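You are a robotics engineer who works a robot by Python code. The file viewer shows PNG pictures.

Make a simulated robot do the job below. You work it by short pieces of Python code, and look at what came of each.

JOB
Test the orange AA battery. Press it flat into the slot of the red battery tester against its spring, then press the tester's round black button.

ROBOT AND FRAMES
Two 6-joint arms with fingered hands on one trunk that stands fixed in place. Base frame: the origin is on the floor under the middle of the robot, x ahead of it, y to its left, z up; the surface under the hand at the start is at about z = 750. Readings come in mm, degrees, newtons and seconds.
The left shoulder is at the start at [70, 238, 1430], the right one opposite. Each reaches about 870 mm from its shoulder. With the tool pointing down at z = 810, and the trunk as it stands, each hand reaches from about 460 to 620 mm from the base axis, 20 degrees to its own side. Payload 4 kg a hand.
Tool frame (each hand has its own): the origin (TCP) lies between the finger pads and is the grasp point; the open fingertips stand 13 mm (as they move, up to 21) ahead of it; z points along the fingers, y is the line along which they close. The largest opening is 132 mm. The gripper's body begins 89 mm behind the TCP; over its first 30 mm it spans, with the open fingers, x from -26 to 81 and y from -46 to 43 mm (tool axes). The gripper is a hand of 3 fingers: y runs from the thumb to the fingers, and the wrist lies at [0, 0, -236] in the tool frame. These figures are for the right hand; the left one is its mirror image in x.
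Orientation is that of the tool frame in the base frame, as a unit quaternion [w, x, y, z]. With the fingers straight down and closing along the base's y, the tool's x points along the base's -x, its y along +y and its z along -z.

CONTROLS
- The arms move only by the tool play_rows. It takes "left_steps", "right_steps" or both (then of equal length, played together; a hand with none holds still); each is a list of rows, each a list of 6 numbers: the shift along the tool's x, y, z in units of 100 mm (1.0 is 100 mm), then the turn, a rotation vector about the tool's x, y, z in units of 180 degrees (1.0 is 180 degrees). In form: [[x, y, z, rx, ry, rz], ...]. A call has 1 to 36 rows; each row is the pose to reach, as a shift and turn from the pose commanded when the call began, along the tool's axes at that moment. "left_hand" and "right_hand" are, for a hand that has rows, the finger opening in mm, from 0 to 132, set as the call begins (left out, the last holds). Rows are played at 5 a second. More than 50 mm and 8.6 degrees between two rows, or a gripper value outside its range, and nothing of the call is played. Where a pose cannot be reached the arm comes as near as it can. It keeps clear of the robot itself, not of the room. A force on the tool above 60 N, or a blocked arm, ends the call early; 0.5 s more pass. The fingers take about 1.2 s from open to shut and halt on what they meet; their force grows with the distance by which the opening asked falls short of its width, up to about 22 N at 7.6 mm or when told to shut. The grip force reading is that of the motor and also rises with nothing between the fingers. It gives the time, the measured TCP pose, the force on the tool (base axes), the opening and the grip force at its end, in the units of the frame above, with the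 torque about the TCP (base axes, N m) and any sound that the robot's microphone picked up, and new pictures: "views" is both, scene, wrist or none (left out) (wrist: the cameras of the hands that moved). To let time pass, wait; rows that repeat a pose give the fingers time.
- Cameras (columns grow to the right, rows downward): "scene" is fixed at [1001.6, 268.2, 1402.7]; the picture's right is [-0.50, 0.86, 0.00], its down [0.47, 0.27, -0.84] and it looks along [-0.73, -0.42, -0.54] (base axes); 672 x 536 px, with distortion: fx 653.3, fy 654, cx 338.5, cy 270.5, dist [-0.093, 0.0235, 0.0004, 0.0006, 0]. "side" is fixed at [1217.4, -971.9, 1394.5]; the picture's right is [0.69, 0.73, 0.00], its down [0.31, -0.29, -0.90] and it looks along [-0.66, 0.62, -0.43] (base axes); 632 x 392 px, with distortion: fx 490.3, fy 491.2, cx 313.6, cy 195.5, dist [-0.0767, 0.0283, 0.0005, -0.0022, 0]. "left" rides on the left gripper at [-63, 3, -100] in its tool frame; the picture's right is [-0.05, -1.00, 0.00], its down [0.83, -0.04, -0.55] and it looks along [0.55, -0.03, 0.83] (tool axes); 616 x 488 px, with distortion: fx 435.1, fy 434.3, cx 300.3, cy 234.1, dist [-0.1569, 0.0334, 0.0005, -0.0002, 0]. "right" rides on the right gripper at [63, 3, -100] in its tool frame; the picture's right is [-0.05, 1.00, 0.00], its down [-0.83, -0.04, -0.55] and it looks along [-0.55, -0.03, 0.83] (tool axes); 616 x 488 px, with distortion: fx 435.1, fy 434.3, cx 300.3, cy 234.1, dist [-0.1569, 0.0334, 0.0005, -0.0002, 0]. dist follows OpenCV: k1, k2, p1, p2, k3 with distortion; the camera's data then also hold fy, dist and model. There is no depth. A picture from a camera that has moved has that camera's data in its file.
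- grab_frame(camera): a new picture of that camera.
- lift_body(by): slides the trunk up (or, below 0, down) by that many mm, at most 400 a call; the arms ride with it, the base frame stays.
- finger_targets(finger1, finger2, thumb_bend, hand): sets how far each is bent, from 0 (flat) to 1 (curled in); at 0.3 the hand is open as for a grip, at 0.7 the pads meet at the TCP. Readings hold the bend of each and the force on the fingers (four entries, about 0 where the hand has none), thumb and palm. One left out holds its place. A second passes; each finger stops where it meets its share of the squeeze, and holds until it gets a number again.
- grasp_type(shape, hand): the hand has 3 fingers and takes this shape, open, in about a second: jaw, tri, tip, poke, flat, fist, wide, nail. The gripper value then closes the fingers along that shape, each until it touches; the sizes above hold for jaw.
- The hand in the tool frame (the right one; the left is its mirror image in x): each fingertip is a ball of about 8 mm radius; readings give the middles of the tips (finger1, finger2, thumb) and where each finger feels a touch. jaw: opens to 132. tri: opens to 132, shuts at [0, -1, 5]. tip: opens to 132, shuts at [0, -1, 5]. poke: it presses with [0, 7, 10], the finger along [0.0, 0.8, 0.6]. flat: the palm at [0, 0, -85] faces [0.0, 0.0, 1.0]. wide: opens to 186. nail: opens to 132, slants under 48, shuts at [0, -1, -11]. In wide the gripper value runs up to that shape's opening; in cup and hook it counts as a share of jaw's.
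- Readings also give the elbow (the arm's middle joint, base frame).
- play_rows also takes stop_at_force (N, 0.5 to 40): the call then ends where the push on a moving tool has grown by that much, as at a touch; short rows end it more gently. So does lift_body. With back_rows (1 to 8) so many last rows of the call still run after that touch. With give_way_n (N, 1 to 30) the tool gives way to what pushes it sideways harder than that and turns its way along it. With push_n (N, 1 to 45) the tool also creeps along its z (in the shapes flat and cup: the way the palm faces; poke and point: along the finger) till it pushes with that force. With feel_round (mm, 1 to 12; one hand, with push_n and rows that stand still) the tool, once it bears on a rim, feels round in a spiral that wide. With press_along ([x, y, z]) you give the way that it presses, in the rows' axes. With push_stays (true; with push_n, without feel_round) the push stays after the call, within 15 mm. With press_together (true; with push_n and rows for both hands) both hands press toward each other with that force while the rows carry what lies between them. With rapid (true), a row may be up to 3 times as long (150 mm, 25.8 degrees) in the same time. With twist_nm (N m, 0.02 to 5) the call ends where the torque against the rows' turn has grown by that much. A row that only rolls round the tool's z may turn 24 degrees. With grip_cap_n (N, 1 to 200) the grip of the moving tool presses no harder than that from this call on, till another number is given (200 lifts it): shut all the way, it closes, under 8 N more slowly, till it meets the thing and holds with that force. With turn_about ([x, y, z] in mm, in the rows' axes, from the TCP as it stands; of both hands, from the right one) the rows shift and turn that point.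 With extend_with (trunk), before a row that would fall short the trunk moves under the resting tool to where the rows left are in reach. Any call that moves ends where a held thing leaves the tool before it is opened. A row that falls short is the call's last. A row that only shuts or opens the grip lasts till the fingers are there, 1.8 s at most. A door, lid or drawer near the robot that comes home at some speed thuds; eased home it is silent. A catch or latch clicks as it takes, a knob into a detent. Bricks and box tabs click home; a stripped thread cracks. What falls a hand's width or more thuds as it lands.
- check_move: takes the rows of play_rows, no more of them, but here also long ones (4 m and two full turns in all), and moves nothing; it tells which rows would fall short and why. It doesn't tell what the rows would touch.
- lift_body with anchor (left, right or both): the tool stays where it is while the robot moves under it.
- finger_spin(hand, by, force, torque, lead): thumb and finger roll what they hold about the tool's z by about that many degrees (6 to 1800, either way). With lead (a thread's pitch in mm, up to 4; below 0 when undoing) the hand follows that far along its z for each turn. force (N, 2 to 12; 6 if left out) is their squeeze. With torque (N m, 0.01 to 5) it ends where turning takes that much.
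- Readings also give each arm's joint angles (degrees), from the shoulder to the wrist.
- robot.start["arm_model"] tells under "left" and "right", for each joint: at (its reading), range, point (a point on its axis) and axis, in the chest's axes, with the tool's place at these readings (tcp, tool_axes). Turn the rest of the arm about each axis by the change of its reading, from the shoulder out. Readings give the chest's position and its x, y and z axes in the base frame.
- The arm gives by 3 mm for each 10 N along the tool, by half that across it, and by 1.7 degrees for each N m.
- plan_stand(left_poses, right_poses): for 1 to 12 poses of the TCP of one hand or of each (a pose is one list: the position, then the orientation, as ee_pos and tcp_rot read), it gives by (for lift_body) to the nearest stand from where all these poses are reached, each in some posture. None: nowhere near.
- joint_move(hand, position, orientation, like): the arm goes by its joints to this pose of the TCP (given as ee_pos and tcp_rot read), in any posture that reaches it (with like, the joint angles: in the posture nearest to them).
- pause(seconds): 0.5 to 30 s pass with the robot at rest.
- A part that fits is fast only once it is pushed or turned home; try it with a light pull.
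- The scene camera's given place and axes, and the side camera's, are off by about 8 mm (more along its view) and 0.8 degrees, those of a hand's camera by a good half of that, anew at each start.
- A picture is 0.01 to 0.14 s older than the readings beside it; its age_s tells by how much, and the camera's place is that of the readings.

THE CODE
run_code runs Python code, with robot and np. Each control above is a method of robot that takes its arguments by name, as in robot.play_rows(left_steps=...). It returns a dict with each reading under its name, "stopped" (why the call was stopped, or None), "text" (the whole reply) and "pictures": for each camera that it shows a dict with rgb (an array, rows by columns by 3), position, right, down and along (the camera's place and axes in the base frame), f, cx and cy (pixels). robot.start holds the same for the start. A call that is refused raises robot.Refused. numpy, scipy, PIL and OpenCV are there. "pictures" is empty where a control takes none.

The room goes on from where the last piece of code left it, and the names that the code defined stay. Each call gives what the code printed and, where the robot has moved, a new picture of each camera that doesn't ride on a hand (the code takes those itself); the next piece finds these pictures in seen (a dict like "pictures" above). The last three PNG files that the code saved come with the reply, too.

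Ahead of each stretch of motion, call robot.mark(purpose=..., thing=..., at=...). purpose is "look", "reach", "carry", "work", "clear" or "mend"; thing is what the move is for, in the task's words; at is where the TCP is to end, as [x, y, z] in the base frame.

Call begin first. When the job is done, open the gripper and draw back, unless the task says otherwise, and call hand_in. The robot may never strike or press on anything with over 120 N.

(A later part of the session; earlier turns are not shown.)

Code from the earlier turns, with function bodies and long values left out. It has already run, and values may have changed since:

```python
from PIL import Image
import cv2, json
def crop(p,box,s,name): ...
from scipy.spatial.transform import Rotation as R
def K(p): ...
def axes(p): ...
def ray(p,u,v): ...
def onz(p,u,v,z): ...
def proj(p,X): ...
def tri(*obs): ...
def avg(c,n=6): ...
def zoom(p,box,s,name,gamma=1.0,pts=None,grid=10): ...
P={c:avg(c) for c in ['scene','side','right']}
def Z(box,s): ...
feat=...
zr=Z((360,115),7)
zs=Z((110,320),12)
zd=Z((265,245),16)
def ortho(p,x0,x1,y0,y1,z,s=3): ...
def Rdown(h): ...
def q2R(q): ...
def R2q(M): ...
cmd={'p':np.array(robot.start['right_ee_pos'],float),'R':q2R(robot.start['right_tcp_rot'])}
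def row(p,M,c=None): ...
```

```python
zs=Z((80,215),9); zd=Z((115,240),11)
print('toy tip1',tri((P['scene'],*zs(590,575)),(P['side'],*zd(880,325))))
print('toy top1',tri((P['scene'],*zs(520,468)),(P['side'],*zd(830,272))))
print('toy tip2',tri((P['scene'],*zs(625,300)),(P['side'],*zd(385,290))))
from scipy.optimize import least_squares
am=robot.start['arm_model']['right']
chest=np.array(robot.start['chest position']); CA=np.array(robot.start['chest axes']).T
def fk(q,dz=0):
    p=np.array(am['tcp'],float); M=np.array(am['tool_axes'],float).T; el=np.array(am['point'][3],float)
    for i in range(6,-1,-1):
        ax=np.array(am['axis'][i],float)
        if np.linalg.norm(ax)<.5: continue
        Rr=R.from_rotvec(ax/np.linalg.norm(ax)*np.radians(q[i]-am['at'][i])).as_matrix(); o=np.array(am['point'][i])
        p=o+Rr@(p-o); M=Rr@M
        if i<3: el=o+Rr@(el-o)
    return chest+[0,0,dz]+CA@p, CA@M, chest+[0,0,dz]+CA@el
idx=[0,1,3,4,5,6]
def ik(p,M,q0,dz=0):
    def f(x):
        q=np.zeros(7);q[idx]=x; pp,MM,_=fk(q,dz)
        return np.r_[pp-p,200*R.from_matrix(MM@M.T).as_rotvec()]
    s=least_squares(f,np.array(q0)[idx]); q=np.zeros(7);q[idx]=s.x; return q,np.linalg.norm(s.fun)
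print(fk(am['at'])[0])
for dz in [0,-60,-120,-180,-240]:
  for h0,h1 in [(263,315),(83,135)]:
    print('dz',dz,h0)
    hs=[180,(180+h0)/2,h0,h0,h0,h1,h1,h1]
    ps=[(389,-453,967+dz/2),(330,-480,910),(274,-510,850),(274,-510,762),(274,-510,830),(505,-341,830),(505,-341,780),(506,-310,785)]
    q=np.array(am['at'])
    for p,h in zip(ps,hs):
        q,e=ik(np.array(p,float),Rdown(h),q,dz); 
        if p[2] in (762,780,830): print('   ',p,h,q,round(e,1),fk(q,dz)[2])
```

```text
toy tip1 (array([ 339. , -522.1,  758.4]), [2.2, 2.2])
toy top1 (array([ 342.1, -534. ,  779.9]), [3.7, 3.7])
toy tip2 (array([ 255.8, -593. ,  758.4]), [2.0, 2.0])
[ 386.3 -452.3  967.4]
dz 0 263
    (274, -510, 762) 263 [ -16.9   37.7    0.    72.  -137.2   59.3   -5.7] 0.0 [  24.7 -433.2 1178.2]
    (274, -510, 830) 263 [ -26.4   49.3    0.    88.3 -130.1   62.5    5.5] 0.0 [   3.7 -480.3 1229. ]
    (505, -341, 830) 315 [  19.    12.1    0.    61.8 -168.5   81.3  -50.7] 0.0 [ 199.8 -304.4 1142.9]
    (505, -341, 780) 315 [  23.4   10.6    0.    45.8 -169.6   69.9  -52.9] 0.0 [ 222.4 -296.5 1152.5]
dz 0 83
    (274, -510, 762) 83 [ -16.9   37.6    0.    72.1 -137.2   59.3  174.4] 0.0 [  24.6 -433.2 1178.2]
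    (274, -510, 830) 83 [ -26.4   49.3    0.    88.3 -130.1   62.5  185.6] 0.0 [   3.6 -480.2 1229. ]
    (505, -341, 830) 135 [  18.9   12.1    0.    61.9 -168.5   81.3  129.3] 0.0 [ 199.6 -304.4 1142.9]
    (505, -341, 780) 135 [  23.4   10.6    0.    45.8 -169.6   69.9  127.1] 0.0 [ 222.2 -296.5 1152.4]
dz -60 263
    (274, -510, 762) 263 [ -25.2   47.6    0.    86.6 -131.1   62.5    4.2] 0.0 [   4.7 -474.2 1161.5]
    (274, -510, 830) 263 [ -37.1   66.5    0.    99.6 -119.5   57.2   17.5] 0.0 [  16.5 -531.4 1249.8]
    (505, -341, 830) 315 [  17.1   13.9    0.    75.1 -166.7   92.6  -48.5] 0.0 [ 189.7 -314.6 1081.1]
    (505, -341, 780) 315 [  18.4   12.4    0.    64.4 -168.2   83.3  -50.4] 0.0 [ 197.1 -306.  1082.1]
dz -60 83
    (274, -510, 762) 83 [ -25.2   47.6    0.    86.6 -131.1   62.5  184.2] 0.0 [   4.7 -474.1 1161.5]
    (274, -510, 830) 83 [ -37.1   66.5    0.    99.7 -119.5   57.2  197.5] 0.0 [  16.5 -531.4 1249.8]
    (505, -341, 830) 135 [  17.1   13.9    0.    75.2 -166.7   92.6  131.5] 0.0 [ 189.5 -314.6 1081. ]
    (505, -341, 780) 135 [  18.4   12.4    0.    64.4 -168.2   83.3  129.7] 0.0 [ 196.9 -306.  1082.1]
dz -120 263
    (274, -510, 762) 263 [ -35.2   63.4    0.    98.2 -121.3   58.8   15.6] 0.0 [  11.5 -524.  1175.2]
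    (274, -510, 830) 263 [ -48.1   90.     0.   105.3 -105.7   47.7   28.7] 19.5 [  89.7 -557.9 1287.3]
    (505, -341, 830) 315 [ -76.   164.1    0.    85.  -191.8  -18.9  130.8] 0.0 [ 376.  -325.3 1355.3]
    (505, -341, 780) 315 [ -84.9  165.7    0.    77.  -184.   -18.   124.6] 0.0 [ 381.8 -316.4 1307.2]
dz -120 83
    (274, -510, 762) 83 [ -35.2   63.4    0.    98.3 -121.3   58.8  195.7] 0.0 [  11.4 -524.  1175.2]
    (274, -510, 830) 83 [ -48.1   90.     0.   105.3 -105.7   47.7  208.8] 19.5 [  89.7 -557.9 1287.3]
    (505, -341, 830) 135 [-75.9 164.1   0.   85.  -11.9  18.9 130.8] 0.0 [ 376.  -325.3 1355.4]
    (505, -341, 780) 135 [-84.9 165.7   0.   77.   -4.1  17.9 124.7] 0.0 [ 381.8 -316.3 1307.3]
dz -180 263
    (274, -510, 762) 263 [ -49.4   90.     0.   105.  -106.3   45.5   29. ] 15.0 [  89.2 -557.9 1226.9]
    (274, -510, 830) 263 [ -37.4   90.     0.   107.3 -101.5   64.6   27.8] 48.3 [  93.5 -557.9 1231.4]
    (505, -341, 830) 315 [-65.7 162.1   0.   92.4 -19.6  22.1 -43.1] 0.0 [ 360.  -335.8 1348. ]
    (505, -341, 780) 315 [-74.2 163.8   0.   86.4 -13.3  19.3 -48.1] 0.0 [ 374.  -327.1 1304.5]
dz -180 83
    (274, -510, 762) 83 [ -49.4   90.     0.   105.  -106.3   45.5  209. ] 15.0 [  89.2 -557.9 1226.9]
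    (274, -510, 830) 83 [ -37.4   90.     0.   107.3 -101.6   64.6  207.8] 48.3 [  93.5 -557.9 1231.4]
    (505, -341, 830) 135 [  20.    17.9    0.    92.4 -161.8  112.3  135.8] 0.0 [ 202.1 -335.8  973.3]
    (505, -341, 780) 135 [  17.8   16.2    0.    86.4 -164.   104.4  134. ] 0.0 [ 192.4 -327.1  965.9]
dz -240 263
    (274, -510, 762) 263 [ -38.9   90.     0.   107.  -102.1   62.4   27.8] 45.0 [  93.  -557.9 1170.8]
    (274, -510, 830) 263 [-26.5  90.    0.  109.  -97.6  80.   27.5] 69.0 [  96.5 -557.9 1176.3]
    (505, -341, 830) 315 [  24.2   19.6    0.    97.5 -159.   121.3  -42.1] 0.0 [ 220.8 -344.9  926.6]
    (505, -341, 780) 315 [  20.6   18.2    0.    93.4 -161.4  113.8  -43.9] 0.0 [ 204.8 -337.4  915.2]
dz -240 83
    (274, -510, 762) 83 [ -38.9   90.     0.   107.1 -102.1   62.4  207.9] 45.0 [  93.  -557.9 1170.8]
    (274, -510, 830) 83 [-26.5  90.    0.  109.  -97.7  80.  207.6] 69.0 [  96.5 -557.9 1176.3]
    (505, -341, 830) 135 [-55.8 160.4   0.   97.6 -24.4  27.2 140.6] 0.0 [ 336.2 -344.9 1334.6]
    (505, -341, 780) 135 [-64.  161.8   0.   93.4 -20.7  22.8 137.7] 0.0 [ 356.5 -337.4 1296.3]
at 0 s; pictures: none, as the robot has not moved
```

```python
def Rt(h,roll=0,pitch=0): return Rdown(h)@R.from_euler('xy',[roll,pitch],degrees=True).as_matrix()
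for dz in [0,-40,-80,-120]:
    for roll,pitch in [(0,0),(3,0),(5,0),(7,0),(0,-3),(0,-5),(3,-3)]:
        out=[]
        for z in [850,780]:
            q,e=ik(np.array([505,-339,z],float),Rt(315,roll,pitch),[19,12,0,62,-168,81,-50],dz); out.append(q[[4,5]])
        print(dz,roll,pitch,Rt(315,roll,pitch)[:,2]*100,out)
```

```text
0 0 0 [   0.    0. -100.] [array([-168.1,   85.4]), array([-169.8,   70. ])]
0 3 0 [  3.7   3.7 -99.9] [array([-164.4,   83.7]), array([-166. ,   68.9])]
0 5 0 [  6.2   6.2 -99.6] [array([-161.9,   82.4]), array([-163.5,   68. ])]
0 7 0 [  8.6   8.6 -99.3] [array([-159.4,   81.1]), array([-160.9,   67.1])]
0 0 -3 [ -3.7   3.7 -99.9] [array([-165.8,   86.6]), array([-167.5,   70.5])]
0 0 -5 [ -6.2   6.2 -99.6] [array([-164.3,   87.3]), array([-166.1,   70.5])]
0 3 -3 [  0.    7.4 -99.7] [array([-162.1,   85. ]), array([-163.7,   69.7])]
-40 0 0 [   0.    0. -100.] [array([-166.9,   92.7]), array([-168.9,   79.3])]
-40 3 0 [  3.7   3.7 -99.9] [array([-163.1,   90.8]), array([-165.2,   77.8])]
-40 5 0 [  6.2   6.2 -99.6] [array([-160.5,   89.5]), array([-162.7,   76.7])]
-40 7 0 [  8.6   8.6 -99.3] [array([-158.,   88.]), array([-160.2,   75.5])]
-40 0 -3 [ -3.7   3.7 -99.9] [array([-164.5,   94. ]), array([-166.6,   80.4])]
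-40 0 -5 [ -6.2   6.2 -99.6] [array([-163. ,   94.8]), array([-165.2,   81. ])]
-40 3 -3 [  0.    7.4 -99.7] [array([-160.7,   92.2]), array([-162.9,   79.1])]
-80 0 0 [   0.    0. -100.] [array([-165.5,   99.5]), array([-167.8,   87.2])]
-80 3 0 [  3.7   3.7 -99.9] [array([-161.5,   97.5]), array([-164.1,   85.5])]
-80 5 0 [  6.2   6.2 -99.6] [array([-158.8,   96. ]), array([-161.6,   84.2])]
-80 7 0 [  8.6   8.6 -99.3] [array([-156.2,   94.4]), array([-159.1,   82.9])]
-80 0 -3 [ -3.7   3.7 -99.9] [array([-163. ,  100.8]), array([-165.5,   88.5])]
-80 0 -5 [ -6.2   6.2 -99.6] [array([-161.4,  101.6]), array([-164. ,   89.2])]
-80 3 -3 [  0.    7.4 -99.7] [array([-159. ,   98.8]), array([-161.7,   86.9])]
-120 0 0 [   0.    0. -100.] [array([-163.9,  106.1]), array([-166.6,   94.4])]
-120 3 0 [  3.7   3.7 -99.9] [array([-159.7,  103.9]), array([-162.7,   92.5])]
-120 5 0 [  6.2   6.2 -99.6] [array([-156.9,  102.3]), array([-160.1,   91.1])]
-120 7 0 [  8.6   8.6 -99.3] [array([-154.1,  100.5]), array([-157.6,   89.6])]
-120 0 -3 [ -3.7   3.7 -99.9] [array([-161.3,  107.3]), array([-164.1,   95.7])]
-120 0 -5 [ -6.2   6.2 -99.6] [array([-159.7,  108. ]), array([-162.6,   96.5])]
-120 3 -3 [  0.    7.4 -99.7] [array([-157.1,  105.1]), array([-160.3,   93.9])]
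at 0 s; pictures: none, as the robot has not moved
```

```python
from scipy.spatial.transform import Slerp
st={'r':robot.start}
def cur():
    r=st['r']; return {'p':np.array(r['right_ee_pos'],float),'R':q2R(r['right_tcp_rot'])}
def show(r):
    st['r']=r
    c=cur(); x=c['R'][:,0]
    print('t',r['time_s'],'stopped',r['stopped'],'pos',c['p'],'head %.1f'%(np.degrees(np.arctan2(x[1],x[0]))%360),'z',(c['R'][:,2]*100))
    for k in ['right_wrist_force','right_torque','right_grip_width','right_gripper_force','right_fingertips','right_finger forces','right_bend','right_joint angles','chest position']: print('  ',k,r.get(k))
    for l in r['text'].split('\n'):
        if not l.startswith(('left_','chest','trunk','time_s','right_ee','right_tcp','right_wrist_force','right_torque','right_grip','right_finger','right_bend','right_joint','right_elbow','right_shape')): print('  >',l)
def ease(n):
    t=np.arange(1,n+1)/n; return (1-np.cos(np.pi*t))/2
def path(p1,M1,n,ctrl=None):
    c=cur(); s=ease(n); sl=Slerp([0,1],R.from_matrix([c['R'],M1]))
    pts=[c['p']]+[np.array(x,float) for x in (ctrl or [])]+[np.array(p1,float)]
    rows=[]
    for t in s:
        b=list(pts)
        while len(b)>1: b=[(1-t)*b[i]+t*b[i+1] for i in range(len(b)-1)]
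        rows.append(row(b[0],sl(min(t,1)).as_matrix(),c))
    return rows
for roll in [5,6,7]:
    ps=[(330,-480,910),(274,-510,850),(274,-510,762),(274,-510,830),(505,-339,830),(505,-339,778),(506,-310,778)]
    Ms=[Rt(220),Rt(263),Rt(263),Rt(263),Rt(315,roll),Rt(315,roll),Rt(315,roll)]
    print(roll,robot.check_move(right_steps=[row(p,M,cur()) for p,M in zip(ps,Ms)])['text'].split('\n')[0])
views=[(dict(P['right']),cur())]
tgt=[274,-510,825]
rows=path(tgt,Rt(263),16,ctrl=[(290,-502,900)])
chk=robot.check_move(right_steps=rows)['text']; print(chk)
if 'fall short' not in chk:
    robot.mark(purpose='reach',thing='orange AA battery',at=tgt)
    show(robot.play_rows(right_steps=rows,right_hand=36))
    p=avg('right'); views.append((p,cur()))
    Image.fromarray(p['rgb']).resize((1232,976),Image.BICUBIC).save('a.png')
```

```text
5 right hand would fall short: row 7 (row 7: joint 4 at its end (1 is at the shoulder); short by 11.0 mm and 1.0 degrees; another posture of the arm reaches the last pose; with extend_with the robot looks for a place from which the rows are in reach)
6 every row is in reach
7 every row is in reach
every row is in reach
right fingertips at the last pose, as now bent (base frame): [[198.0, -513.0, 820.0], [201.0, -489.0, 820.0], [347.0, -519.0, 821.0]]
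t 4.2 stopped None pos [ 272.3 -509.2  825.5] head 262.7 z [  -0.4    0.2 -100. ]
   right_wrist_force [0.4, 0.1, 1.0]
   right_torque [-0.01, -0.02, 0.02]
   right_grip_width 35.9
   right_gripper_force 0.1
   right_fingertips [[12.0, 25.6, 4.9], [-12.4, 26.3, 5.4], [-0.4, -27.2, 3.7]]
   right_finger forces [0.1, 0.0, 0.0, 0.0, 0.0, 0.1]
   right_bend [0.59, 0.59, 0.59]
   right_joint angles [-26.4, 48.7, 0.0, 88.1, -130.5, 62.5, 5.6]
   chest position [2.2, -2.9, 1430.1]
  > right joints allow a turn about the tool's z of: [160.0, -170.0]
at 4 s; pictures: scene, side, a.png
```

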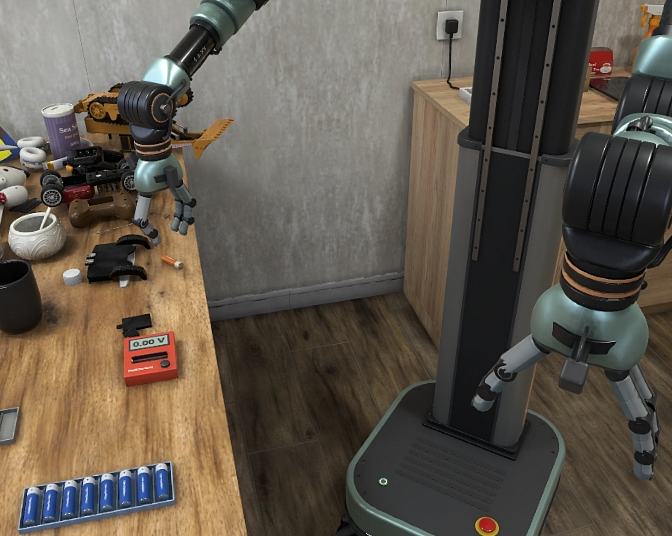

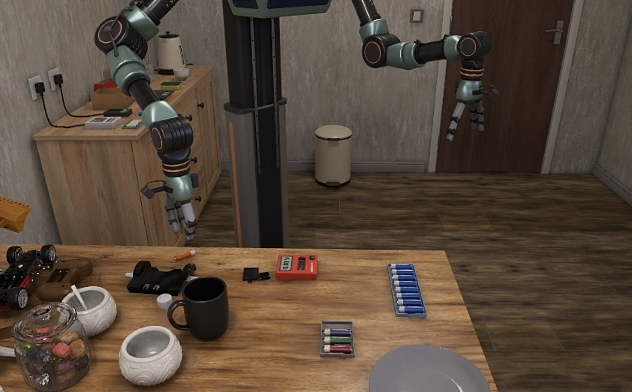

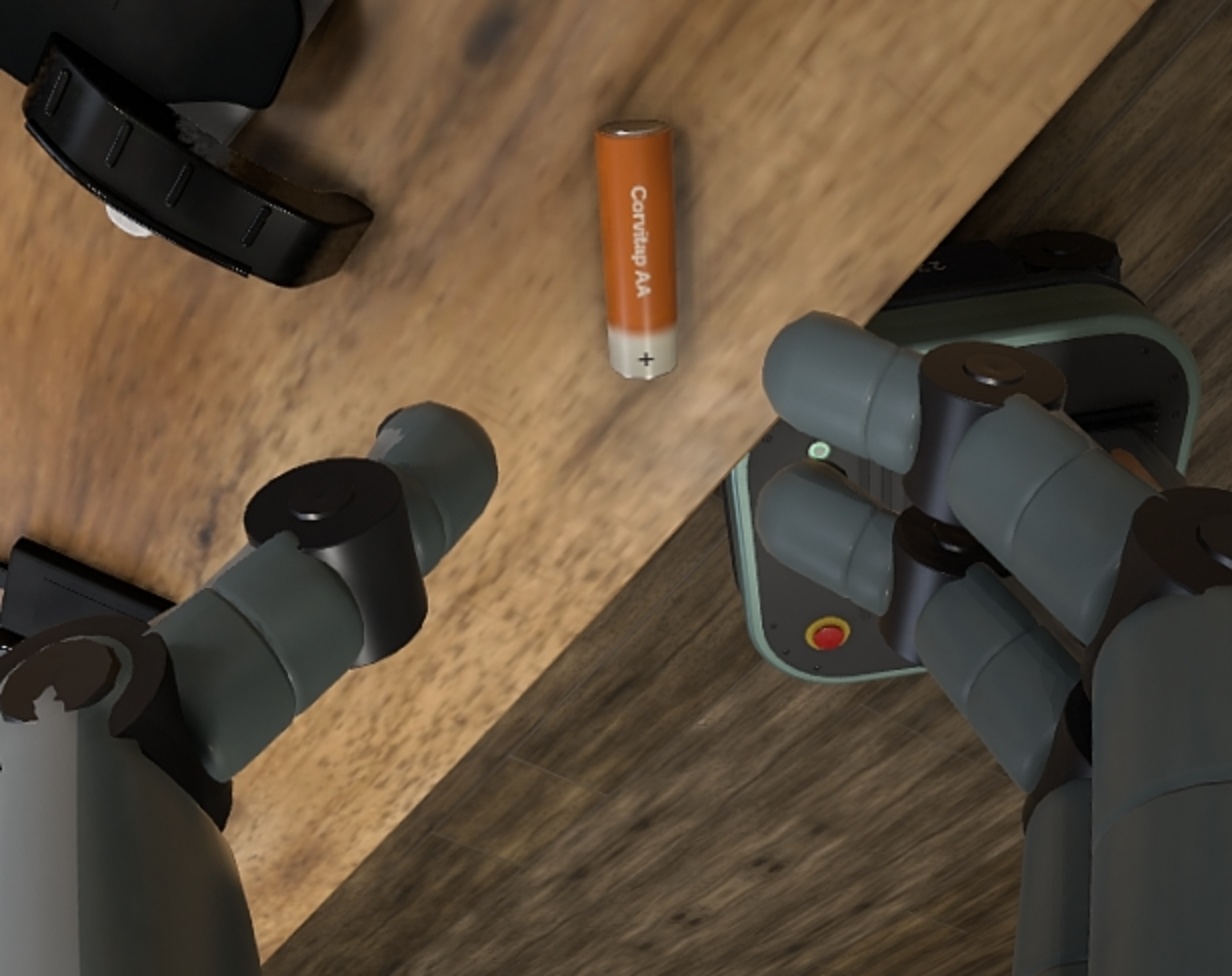

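```python
p=views[-1][0]; c=views[-1][1]
tips=np.array(st['r']['right_fingertips'])
tw=c['p']+tips@c['R'].T
uv=proj(p,tw); print(uv)
def ballring(p,C,r=8,n=24):
    d=C-p['position']; L=np.linalg.norm(d); d/=L
    a=np.cross(d,[0,0,1.]); a/=np.linalg.norm(a); b=np.cross(d,a); rr=r*np.sqrt(1-r*r/L/L); C2=C-d*r*r/L
    t=np.linspace(0,2*np.pi,n,endpoint=False); return proj(p,C2+rr*(np.outer(np.cos(t),a)+np.outer(np.sin(t),b)))
zoom(p,(170,140,470,320),4,'a.png',0.6,pts=np.vstack([ballring(p,t) for t in tw]),grid=20)
zoom(p,(270,50,370,200),7,'b.png',0.8)
```

```text
[[395.2 171.2]
 [392.  245.1]
 [204.7 222. ]]
at 4 s; pictures: a.png, b.png
```

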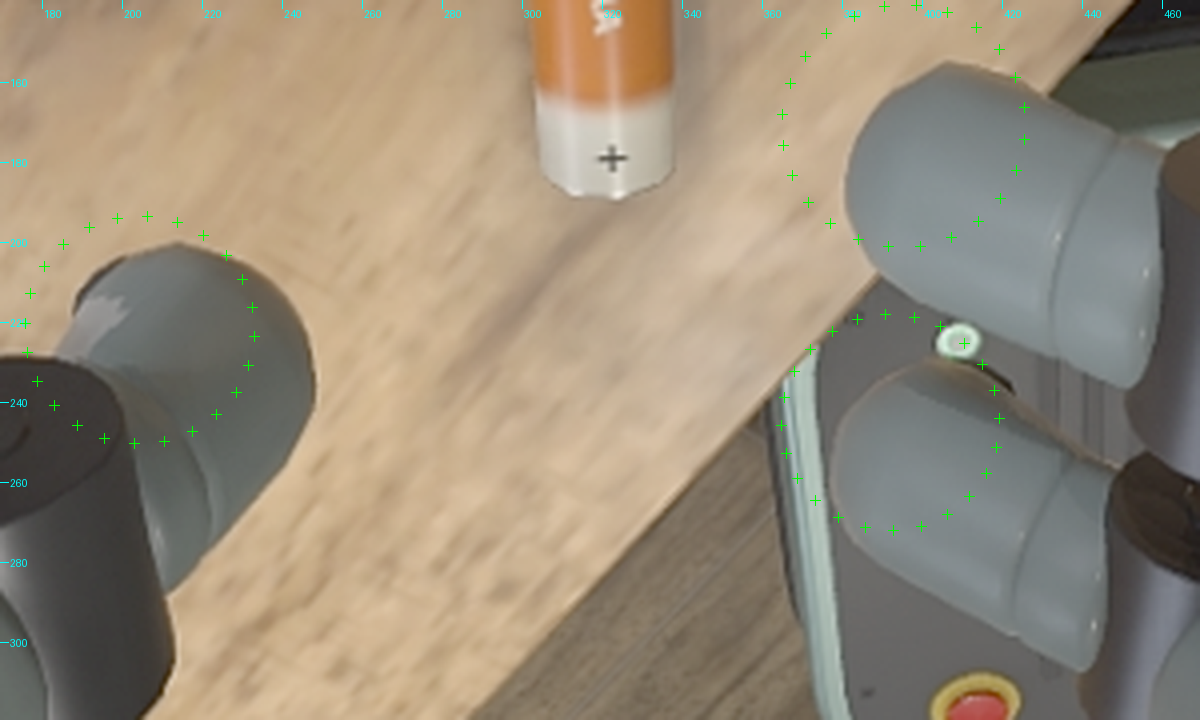

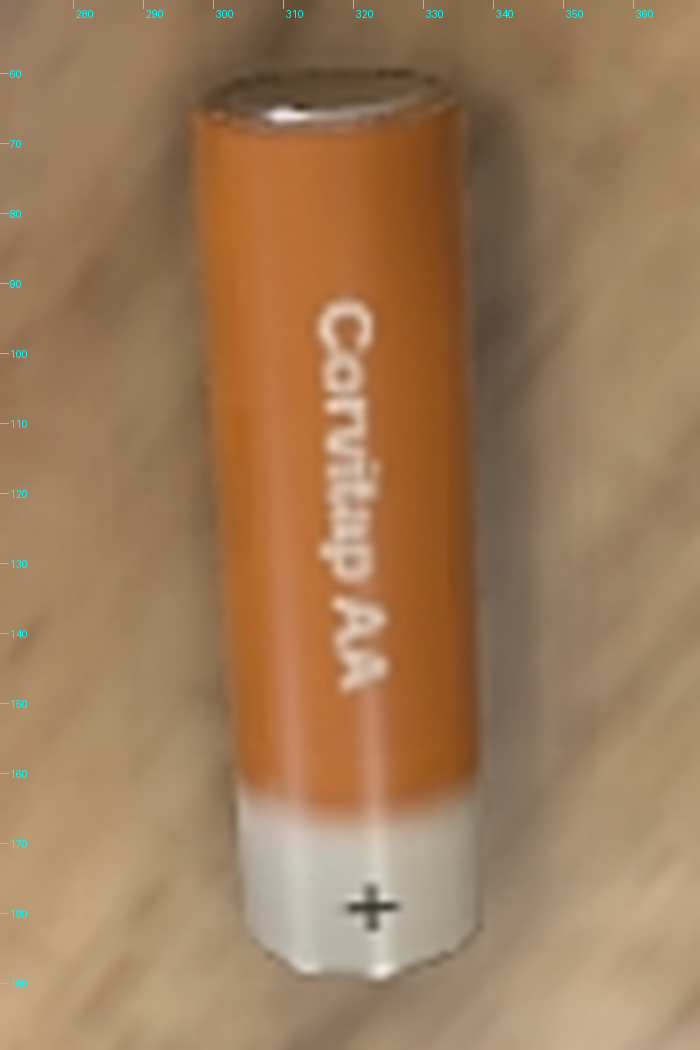

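```python
np.set_printoptions(precision=2,suppress=True)
for pv,cv_ in views:
    print(cv_['R'].T@(pv['position']-cv_['p']), (axes(pv)@cv_['R']).round(4).tolist())
T0=np.array([63,3,-100.]); A0=axes(views[0][0])@views[0][1]['R']; T0=views[0][1]['R'].T@(views[0][0]['position']-views[0][1]['p'])
cal=np.zeros(6)
def fix(v,cal_=None):
    cal_=cal if cal_ is None else cal_
    p,c=v; q=dict(p); A=axes(p)   # rows: camera axes in base
    Rt_=A.T@A0                     # tool rotation implied by camera data
    q['position']=np.array(p['position'])+Rt_@cal_[:3]
    A2=R.from_rotvec(np.radians(cal_[3:])).as_matrix()@A
    q['right'],q['down'],q['along']=A2; return q
o=[ortho(fix(v),290,450,-600,-380,750,3) for v in views]
Image.fromarray(np.vstack(o)).save('a.png')
```

```text
[ 63.9   1.5 -99.6] [[-0.052, 0.9986, -0.0005], [-0.8317, -0.0436, -0.5536], [-0.5529, -0.0284, 0.8328]]
[ 62.63   3.08 -99.26] [[-0.0529, 0.9986, 0.0], [-0.8308, -0.0439, -0.5548], [-0.554, -0.0294, 0.832]]
at 4 s; pictures: a.png
```

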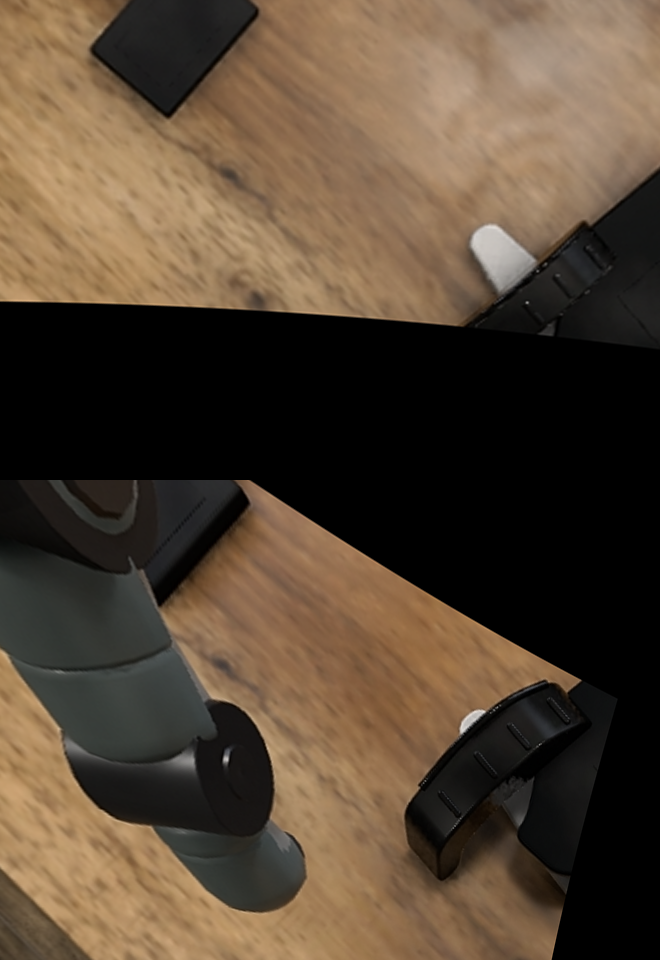

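```python
p0,c0=views[0]
tips0=np.array(robot.start['right_fingertips']); tw0=c0['p']+tips0@c0['R'].T
print(proj(p0,tw0))
pts=np.vstack([ballring(p0,t) for t in tw0])
zoom(p0,(510,125,616,285),6,'a.png',0.5,pts=pts)
zoom(p0,(0,185,110,295),8,'b.png',0.5,pts=pts)
zoom(views[1][0],(360,140,480,310),6,'c.png',0.6)
```

```text
[[568.76 171.44]
 [549.41 239.67]
 [ 56.58 233.65]]
at 4 s; pictures: a.png, b.png, c.png
```

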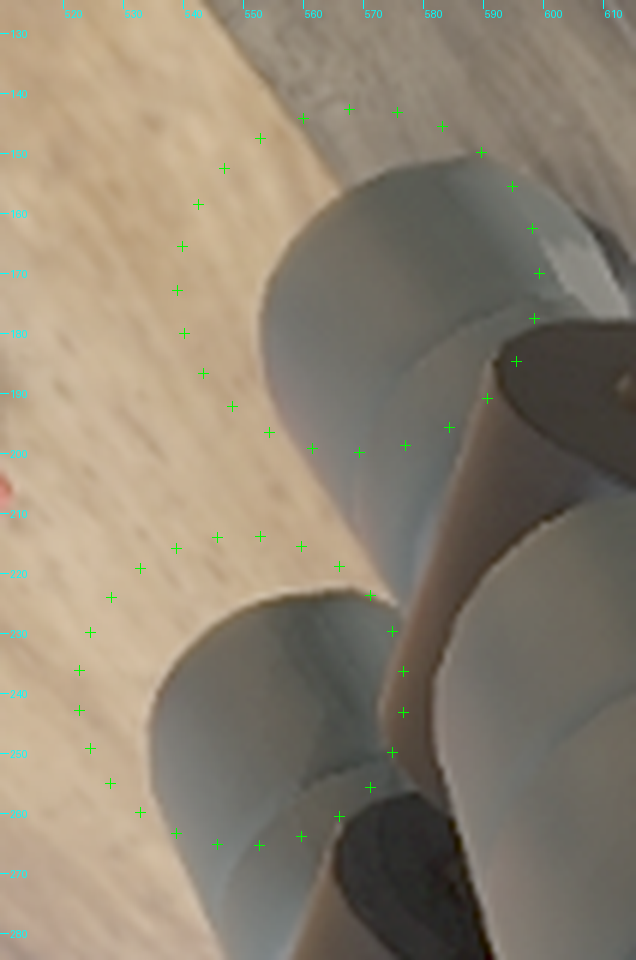

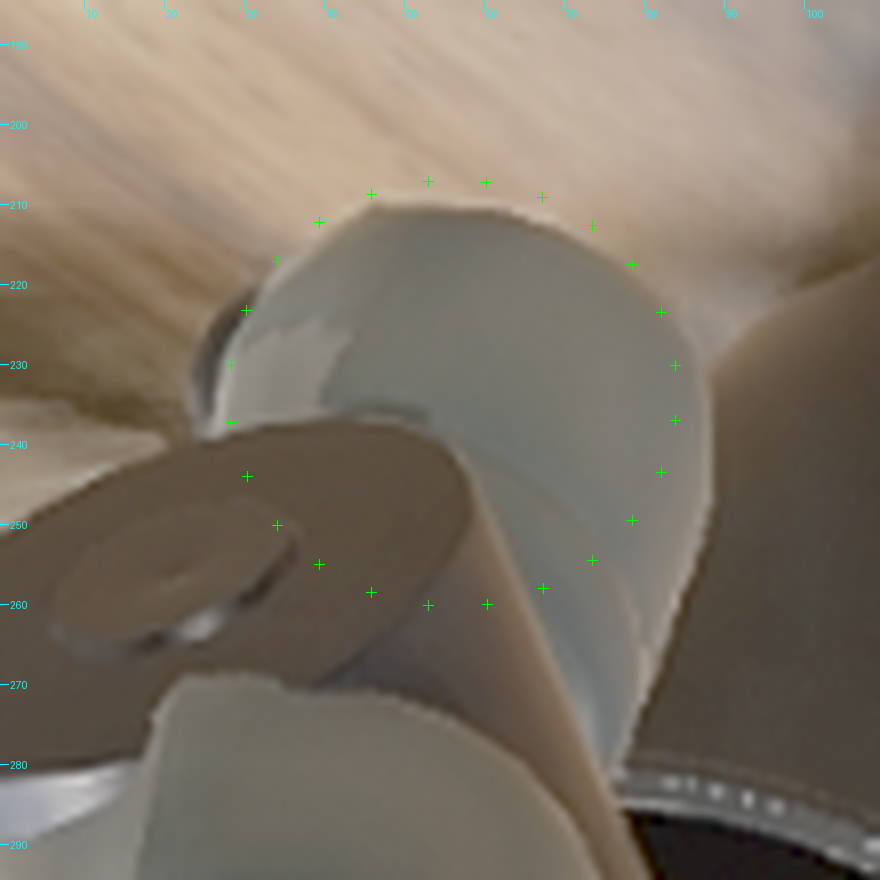

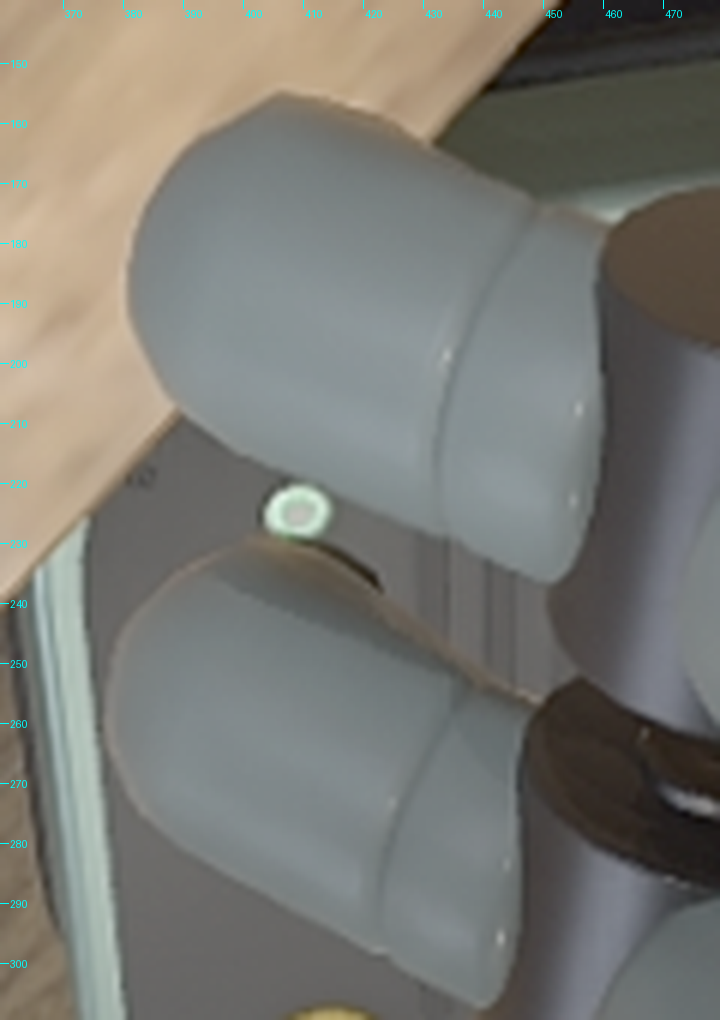

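```python
za=Z((510,125),6); zb=Z((0,185),8); zc=Z((360,140),6); z4=Z((170,140),4)
tips1=np.array(st['r']['right_fingertips'])
sil=[]  # (tip in tool frame, radius, pixel)
for xy in [(259,330),(268,275),(300,225),(345,190),(400,165),(470,155),(270,395)]: sil.append((tips0[0],8,za(*xy)))
for xy in [(148,750),(157,690),(190,640),(240,606),(300,592),(155,800)]: sil.append((tips0[1],8,za(*xy)))
for xy in [(713,440),(700,360),(660,295),(600,245),(520,212),(440,205)]: sil.append((tips0[2],9,zb(*xy)))
for xy in [(127,280),(140,210),(185,148),(240,115),(290,92),(142,355),(185,418),(240,455)]: sil.append((tips1[0],8,zc(*xy)))
for xy in [(105,710),(118,640),(165,585),(225,552),(120,780),(165,838)]: sil.append((tips1[1],8,zc(*xy)))
for xy in [(316,385),(305,335),(275,290),(230,258),(178,242),(305,440)]: sil.append((tips1[2],9,z4(*xy)))
TN=np.array([63,3,-100.]); AN=axes(views[1][0])@views[1][1]['R']; AN=axes({'right':(AN[0]+A0[0])/2,'down':(AN[1]+A0[1])/2,'along':(AN[2]+A0[2])/2}); A0=AN
def toolcam(cal_=None):
    cal_=cal if cal_ is None else cal_
    q=dict(views[0][0]); q['position']=TN+cal_[:3]
    A=AN@R.from_rotvec(np.radians(cal_[3:])).as_matrix().T
    q['right'],q['down'],q['along']=A; return q
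def fix(v,cal_=None,d=None):
    p,c=v; t=toolcam(cal_); q=dict(p)
    Rt1=axes(p).T@AN; Rm=R.from_matrix([Rt1,c['R']]).mean().as_matrix()
    pos=(c['p']+np.array(p['position'])-Rm@TN)/2
    if d is not None: pos=pos+d[:3]; Rm=R.from_rotvec(np.radians(d[3:])).as_matrix()@Rm
    q['position']=pos+Rm@t['position']; q['right'],q['down'],q['along']=axes(t)@Rm.T; q['tcp']=pos;q['Rt']=Rm; return q
def o2w(X,Y): return np.array([450-Y/3,-380-X/3,750.])
def oldfix(v): return v[0]
kn=[proj(views[0][0],o2w(230,175))[0],proj(views[1][0],o2w(222,183))[0]]
edge0=[(445.5,1),(500,63),(552,135)]
def edgepts(p,guess,n=5):
    g=cv2.cvtColor(p['rgb'],cv2.COLOR_RGB2GRAY).astype(float); out=[]
    for u,v in guess:
        v=int(v); u=int(u); s=g[v,u-8:u+9]; d=np.abs(np.diff(s)); i=np.argmax(d); j=slice(max(i-1,0),i+2)
        out.append((u-8+.5+(np.arange(len(d))[j]*d[j]).sum()/d[j].sum(),v))
    return out
e0=edgepts(views[0][0],[(446,3),(470,30),(500,65),(530,104),(552,134)]); e1=edgepts(views[1][0],[(572,5),(520,65),(340,250),(260,345),(190,420),(140,480)])
print(e0,e1)
def res_sil(cal_):
    t=toolcam(cal_); r=[]
    for C,rad,uv in sil:
        o,d=ray(t,*uv); r.append((np.linalg.norm(np.cross(C-o,d))-rad)/0.8)
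    return r
def res(x):
    cal_=x[:6]; zt=x[6]; r=res_sil(cal_)
    f0=fix(views[0],cal_); f1=fix(views[1],cal_)
    r+=list((onz(f0,*kn[0],zt)-onz(f1,*kn[1],zt))[:2]/1.0)
    E=np.array([onz(f0,*u,zt) for u in e0]+[onz(f1,*u,zt) for u in e1])[:,:2]
    n=np.array([np.cos(x[7]),np.sin(x[7])]); r+=list((E@n-x[8])/1.5)
    r+=list(cal_[:3]/3)+list(cal_[3:]/0.4)+[(zt-750)/3]
    return np.array(r)
s=least_squares(res,np.r_[np.zeros(6),750,-np.pi/4,520]); print(s.x); print(s.fun)
cal=s.x[:6]; zt=s.x[6]
f1=fix(views[1]); zb7=Z((270,50),7)
for z in [zt+7.2]:
    mL,mR=onz(f1,*zb7(194,108),z),onz(f1,*zb7(461,92),z); pL,pR=onz(f1,*zb7(247,930),z),onz(f1,*zb7(482,925),z)
    m=(mL+mR)/2; pl=(pL+pR)/2; print(m,pl,np.linalg.norm(mL-mR),np.linalg.norm(pL-pR),np.linalg.norm(m-pl),(m+pl)/2,np.degrees(np.arctan2(*(m-pl)[1::-1]))%360)
print(f1['tcp'])
```

```text
[(np.float64(443.5615384615385), 3), (np.float64(467.09090909090907), 30), (np.float64(496.1), 65), (np.float64(527.0657894736842), 104), (np.float64(549.448275862069), 134)] [(np.float64(572.4791666666666), 5), (np.float64(519.425), 65), (np.float64(336.5), 250), (np.float64(262.2469879518072), 345), (np.float64(190.5126582278481), 420), (np.float64(132.85714285714286), 480)]
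[  1.48  -3.15   4.26   0.24   0.12  -0.12 751.22  -0.78 502.72]
[-0.27 -0.03 -0.01 -0.07  0.11  0.49 -0.38 -0.22 -0.    0.07  0.08  0.06
 -0.12 -0.29  0.05  0.17  0.23  0.33  0.42 -0.26 -0.38 -0.62 -0.82 -0.31
  0.02  0.38  0.68  0.32  0.49  0.24  0.24  0.29  0.18  0.04 -0.2  -0.24
  0.02  0.71  0.3   0.37 -0.57 -0.15 -0.23 -0.19 -0.13  0.13 -0.92 -0.86
  3.29 -0.46 -0.23 -0.25  0.49 -1.05  1.42  0.59  0.3  -0.3   0.41]
[ 264.83 -539.05  758.42] [ 270.36 -491.01  758.42] 13.857848277229968 13.978839068732738 48.35435993119138 [ 267.59 -515.03  758.42] 263.42846253507
[ 272.3  -509.    825.14]
at 4 s; pictures: none, as the robot has not moved
```

```python
tgt=[267.6,-514.7,772]
robot.mark(purpose='reach',thing='orange AA battery',at=[267.6,-514.7,767])
show(robot.play_rows(right_steps=path(tgt,Rt(263.4),7,ctrl=[(267.6,-514.7,800)])))
p=avg('right'); views.append((p,cur())); f2=fix(views[-1])
zoom(p,(150,90,480,350),3,'a.png',0.8,pts=proj(f2,[m,pl]),grid=20)
print(f2['tcp'])
```

```text
t 6.2 stopped None pos [ 267.6 -514.5  771.4] head 263.8 z [   0.43    0.12 -100.  ]
   right_wrist_force [1.1, 0.8, 0.1]
   right_torque [0.01, 0.01, -0.01]
   right_grip_width 35.9
   right_gripper_force 0.1
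   right_fingertips [[12.0, 25.6, 4.9], [-12.4, 26.3, 5.4], [-0.4, -27.2, 3.7]]
   right_finger forces [0.0, 0.1, 0.0, 0.1, 0.0, 0.0]
   right_bend [0.59, 0.59, 0.59]
   right_joint angles [-20.1, 40.2, 0.0, 75.4, -134.9, 58.8, -4.8]
   chest position [2.2, -2.9, 1430.1]
  > right joints allow a turn about the tool's z of: [170.0, -160.0]
[ 266.8  -513.78  771.47]
at 6 s; pictures: scene, side, a.png
```

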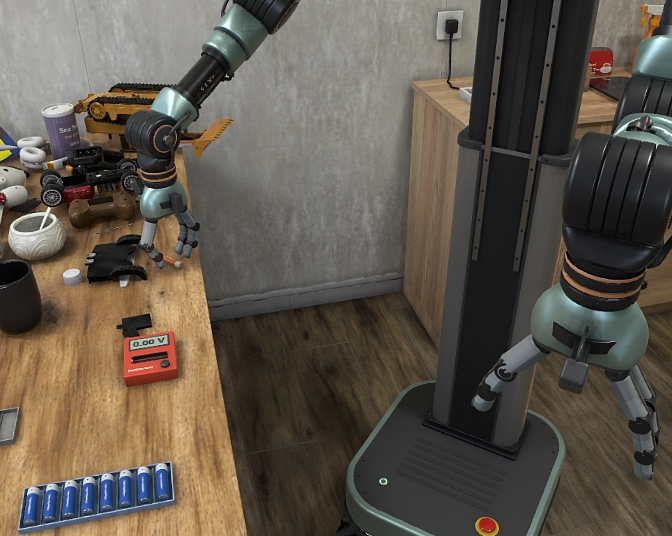

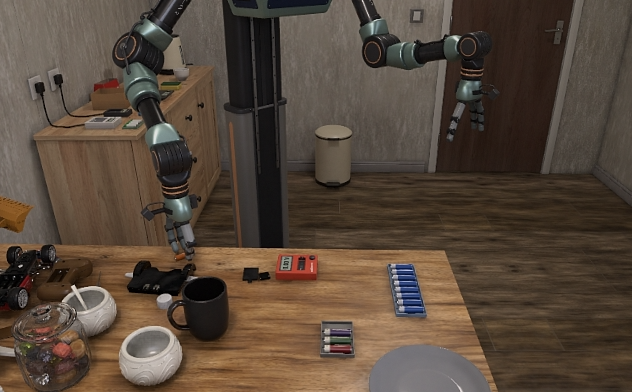

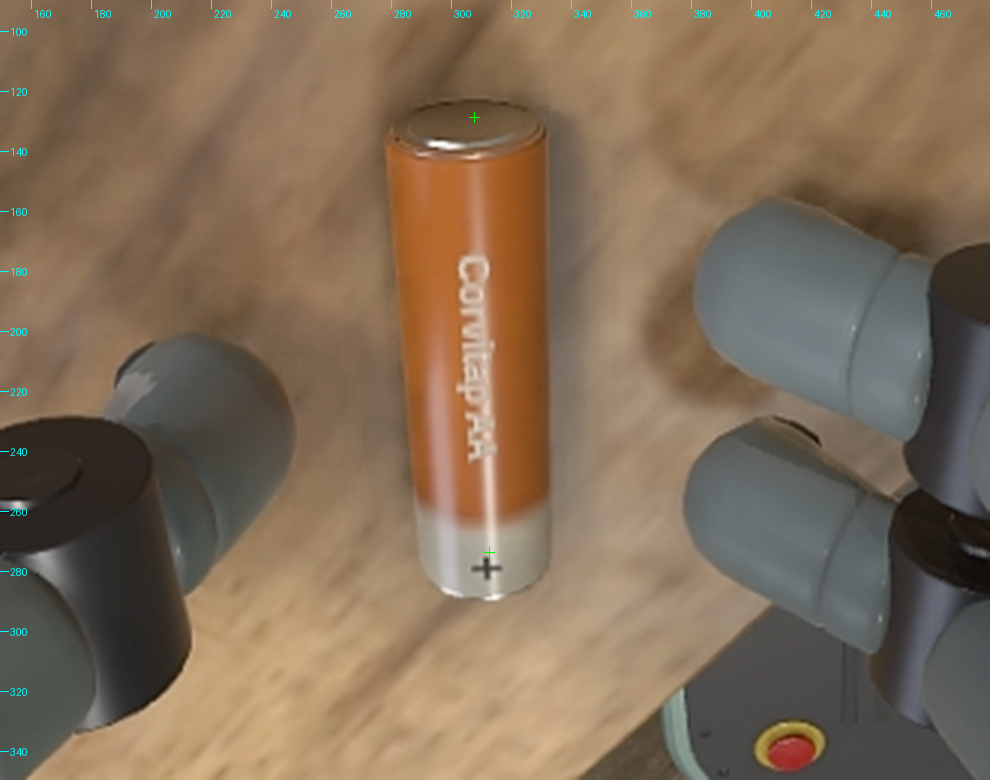

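```python
z3=Z((150,90),3)
f1=fix(views[1]); f2=fix(views[2])
for nm,a,b in [('plus sign',zb7(372,908),z3(487,568)),('minus top',zb7(330,131),z3(468,158)),('minus bottom',zb7(328,69),z3(467,99))]:
    print(nm,tri((f1,*a),(f2,*b)))
for z in [756,757.2,758.4]:
    mL,mR=onz(f2,*z3(386,137),z),onz(f2,*z3(548,125),z); pL,pR=onz(f2,*z3(419,562),z),onz(f2,*z3(551,556),z)
    m2=(mL+mR)/2; p2=(pL+pR)/2; print(z,np.linalg.norm(mL-mR),np.linalg.norm(pL-pR),np.linalg.norm(m2-p2),(m2+p2)/2,np.degrees(np.arctan2(*(m2-p2)[1::-1]))%360, f2['Rt'].T@((m2+p2)/2-f2['tcp']))
    mL,mR=onz(f1,*zb7(194,108),z),onz(f1,*zb7(461,92),z); pL,pR=onz(f1,*zb7(247,930),z),onz(f1,*zb7(482,925),z)
    m2=(mL+mR)/2; p2=(pL+pR)/2; print('   ',np.linalg.norm(mL-mR),np.linalg.norm(pL-pR),np.linalg.norm(m2-p2),(m2+p2)/2)
```

```text
plus sign (array([ 269.61, -497.53,  768.98]), [0.2, 0.2])
minus top (array([ 265.07, -540.13,  770.53]), [0.1, 0.1])
minus bottom (array([ 264.86, -540.77,  758.66]), [0.3, 0.3])
756 14.499526809871455 14.470841064747834 49.13066748140996 [ 268.49 -512.62  756.  ] 263.64172687598096 [-1.28 -1.49 15.49]
    14.064016486526212 14.186807301692614 49.07374519210968 [ 267.64 -514.17  756.  ]
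757.2 14.342736536744395 14.314360984213387 48.59939422854215 [ 268.4  -513.33  757.2 ] 263.641726875981 [-0.57 -1.48 14.28]
    13.961597356460185 14.083493965587914 48.71637286561435 [ 267.62 -514.59  757.2 ]
758.4 14.185946263617344 14.157880903678889 48.06812097567412 [ 268.3  -514.04  758.4 ] 263.6417268759811 [ 0.15 -1.46 13.08]
    13.859178226394132 13.98018062948333 48.35900053911913 [ 267.59 -515.02  758.4 ]
at 6 s; pictures: none, as the robot has not moved
```

```python
c=cur(); lat=np.array([1.0,0.0,0])
rows=[row(c['p']+lat*min(1,(i+1)/3)+[0,0,-1.5*(i+1)],c['R'],c) for i in range(10)]
show(robot.play_rows(right_steps=rows,stop_at_force=2.0))
p=avg('right'); views.append((p,cur())); f3=fix(views[-1]); print(f3['tcp'])
zoom(p,(150,90,480,350),3,'a.png',0.8,grid=20)
```

```text
t 8.0 stopped stopped in row 7 (right hand): the force on the tool changed by as much as was asked; the commanded pose now lies on the row's line, as far along as the tool got pos [ 268.9 -514.4  765.2] head 263.8 z [   0.3     0.27 -100.  ]
   right_wrist_force [-0.6, 0.2, 0.8]
   right_torque [0.05, 0.06, 0.0]
   right_grip_width 36.0
   right_gripper_force 0.2
   right_fingertips [[12.0, 25.6, 4.9], [-12.4, 26.3, 5.4], [-0.4, -27.2, 3.7]]
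   right_finger forces [0.5, 0.1, 0.1, 0.0, 0.0, 0.1]
   right_bend [0.59, 0.59, 0.59]
   right_joint angles [-18.6, 39.0, 0.0, 73.2, -135.5, 58.6, -6.2]
   chest position [2.3, -2.7, 1430.0]
  > right_touch: [[14.0, 24.6, 14.1], -, -]
  > right joints allow a turn about the tool's z of: [170.0, -160.0]
  > stopped in row 7 (right hand): the force on the tool changed by as much as was asked; the commanded pose now lies on the row's line, as far along as the tool got
[ 269.13 -514.49  764.64]
at 8 s; pictures: scene, side, a.png
```

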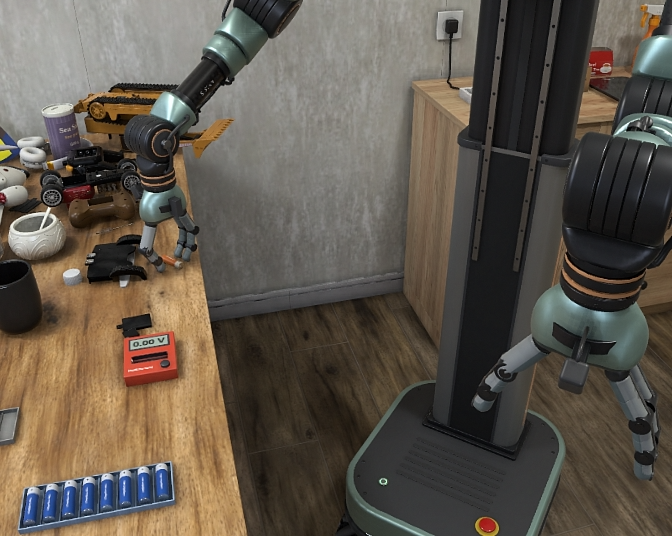

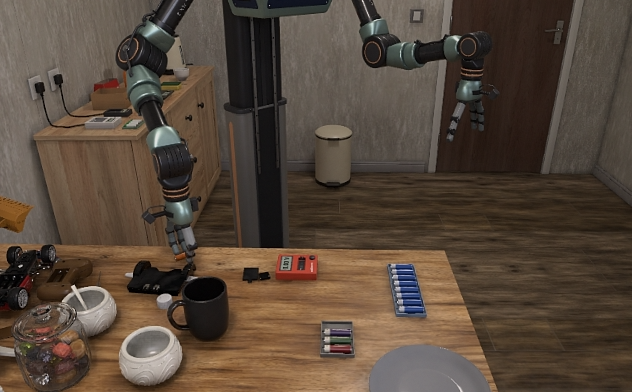

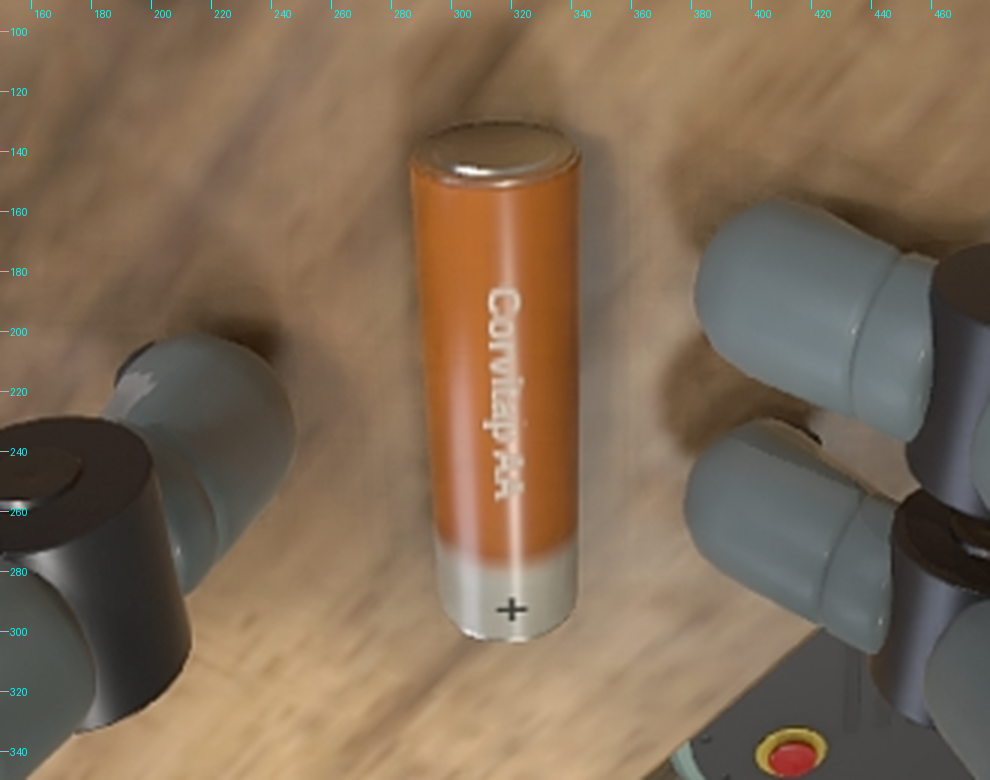

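```python
zt=751.5
c=cur()
rows=[row(c['p']+[-0.2,0,4.2],c['R'],c)]
r=robot.play_rows(right_steps=rows,right_hand=24); show(r)
r=robot.play_rows(right_steps=[[0]*6]*3,right_hand=0,grip_cap_n=10); show(r)
p=avg('right'); views.append((p,cur())); f4=fix(views[-1]); print(f4['tcp'])
zoom(p,(150,90,480,350),3,'a.png',0.8,grid=20)
```

```text
t 8.8 stopped None pos [ 269.  -514.9  769.5] head 263.8 z [   0.43    0.12 -100.  ]
   right_wrist_force [0.2, 0.2, -0.1]
   right_torque [-0.04, -0.03, 0.0]
   right_grip_width 25.0
   right_gripper_force 0.0
   right_fingertips [[11.4, 18.2, 4.2], [-11.9, 17.2, 4.1], [-0.6, -19.1, 2.2]]
   right_finger forces [0.0, 0.1, 0.1, 0.0, 0.0, 0.0]
   right_bend [0.64, 0.64, 0.63]
   right_joint angles [-19.5, 39.8, 0.0, 74.7, -135.2, 58.8, -5.3]
   chest position [2.3, -2.8, 1430.1]
  > right joints allow a turn about the tool's z of: [170.0, -160.0]
t 10.5 stopped None pos [ 268.7 -515.2  770. ] head 264.0 z [   0.45    0.4  -100.  ]
   right_wrist_force [0.2, 0.6, 1.2]
   right_torque [0.04, 0.02, 0.03]
   right_grip_width 5.4
   right_gripper_force 4.7
   right_fingertips [[12.6, 11.1, 5.1], [-12.2, 9.9, 5.5], [-0.4, -12.7, 4.3]]
   right_finger forces [2.2, 2.5, 0.0, 0.0, 4.9, 0.0]
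   right_bend [0.68, 0.69, 0.68]
   right_joint angles [-19.6, 39.9, 0.0, 74.7, -135.1, 58.8, -5.3]
   chest position [2.2, -2.7, 1430.1]
  > right_mean force: [-0.23, 0.06, 0.65]
  > right_touch: [[12.0, 4.6, 9.2], [-10.4, 5.9, 8.4], [-0.1, -6.2, 8.1]]
  > right joints allow a turn about the tool's z of: [170.0, -160.0]
[ 268.28 -514.27  769.85]
at 10 s; pictures: scene, side, a.png
```

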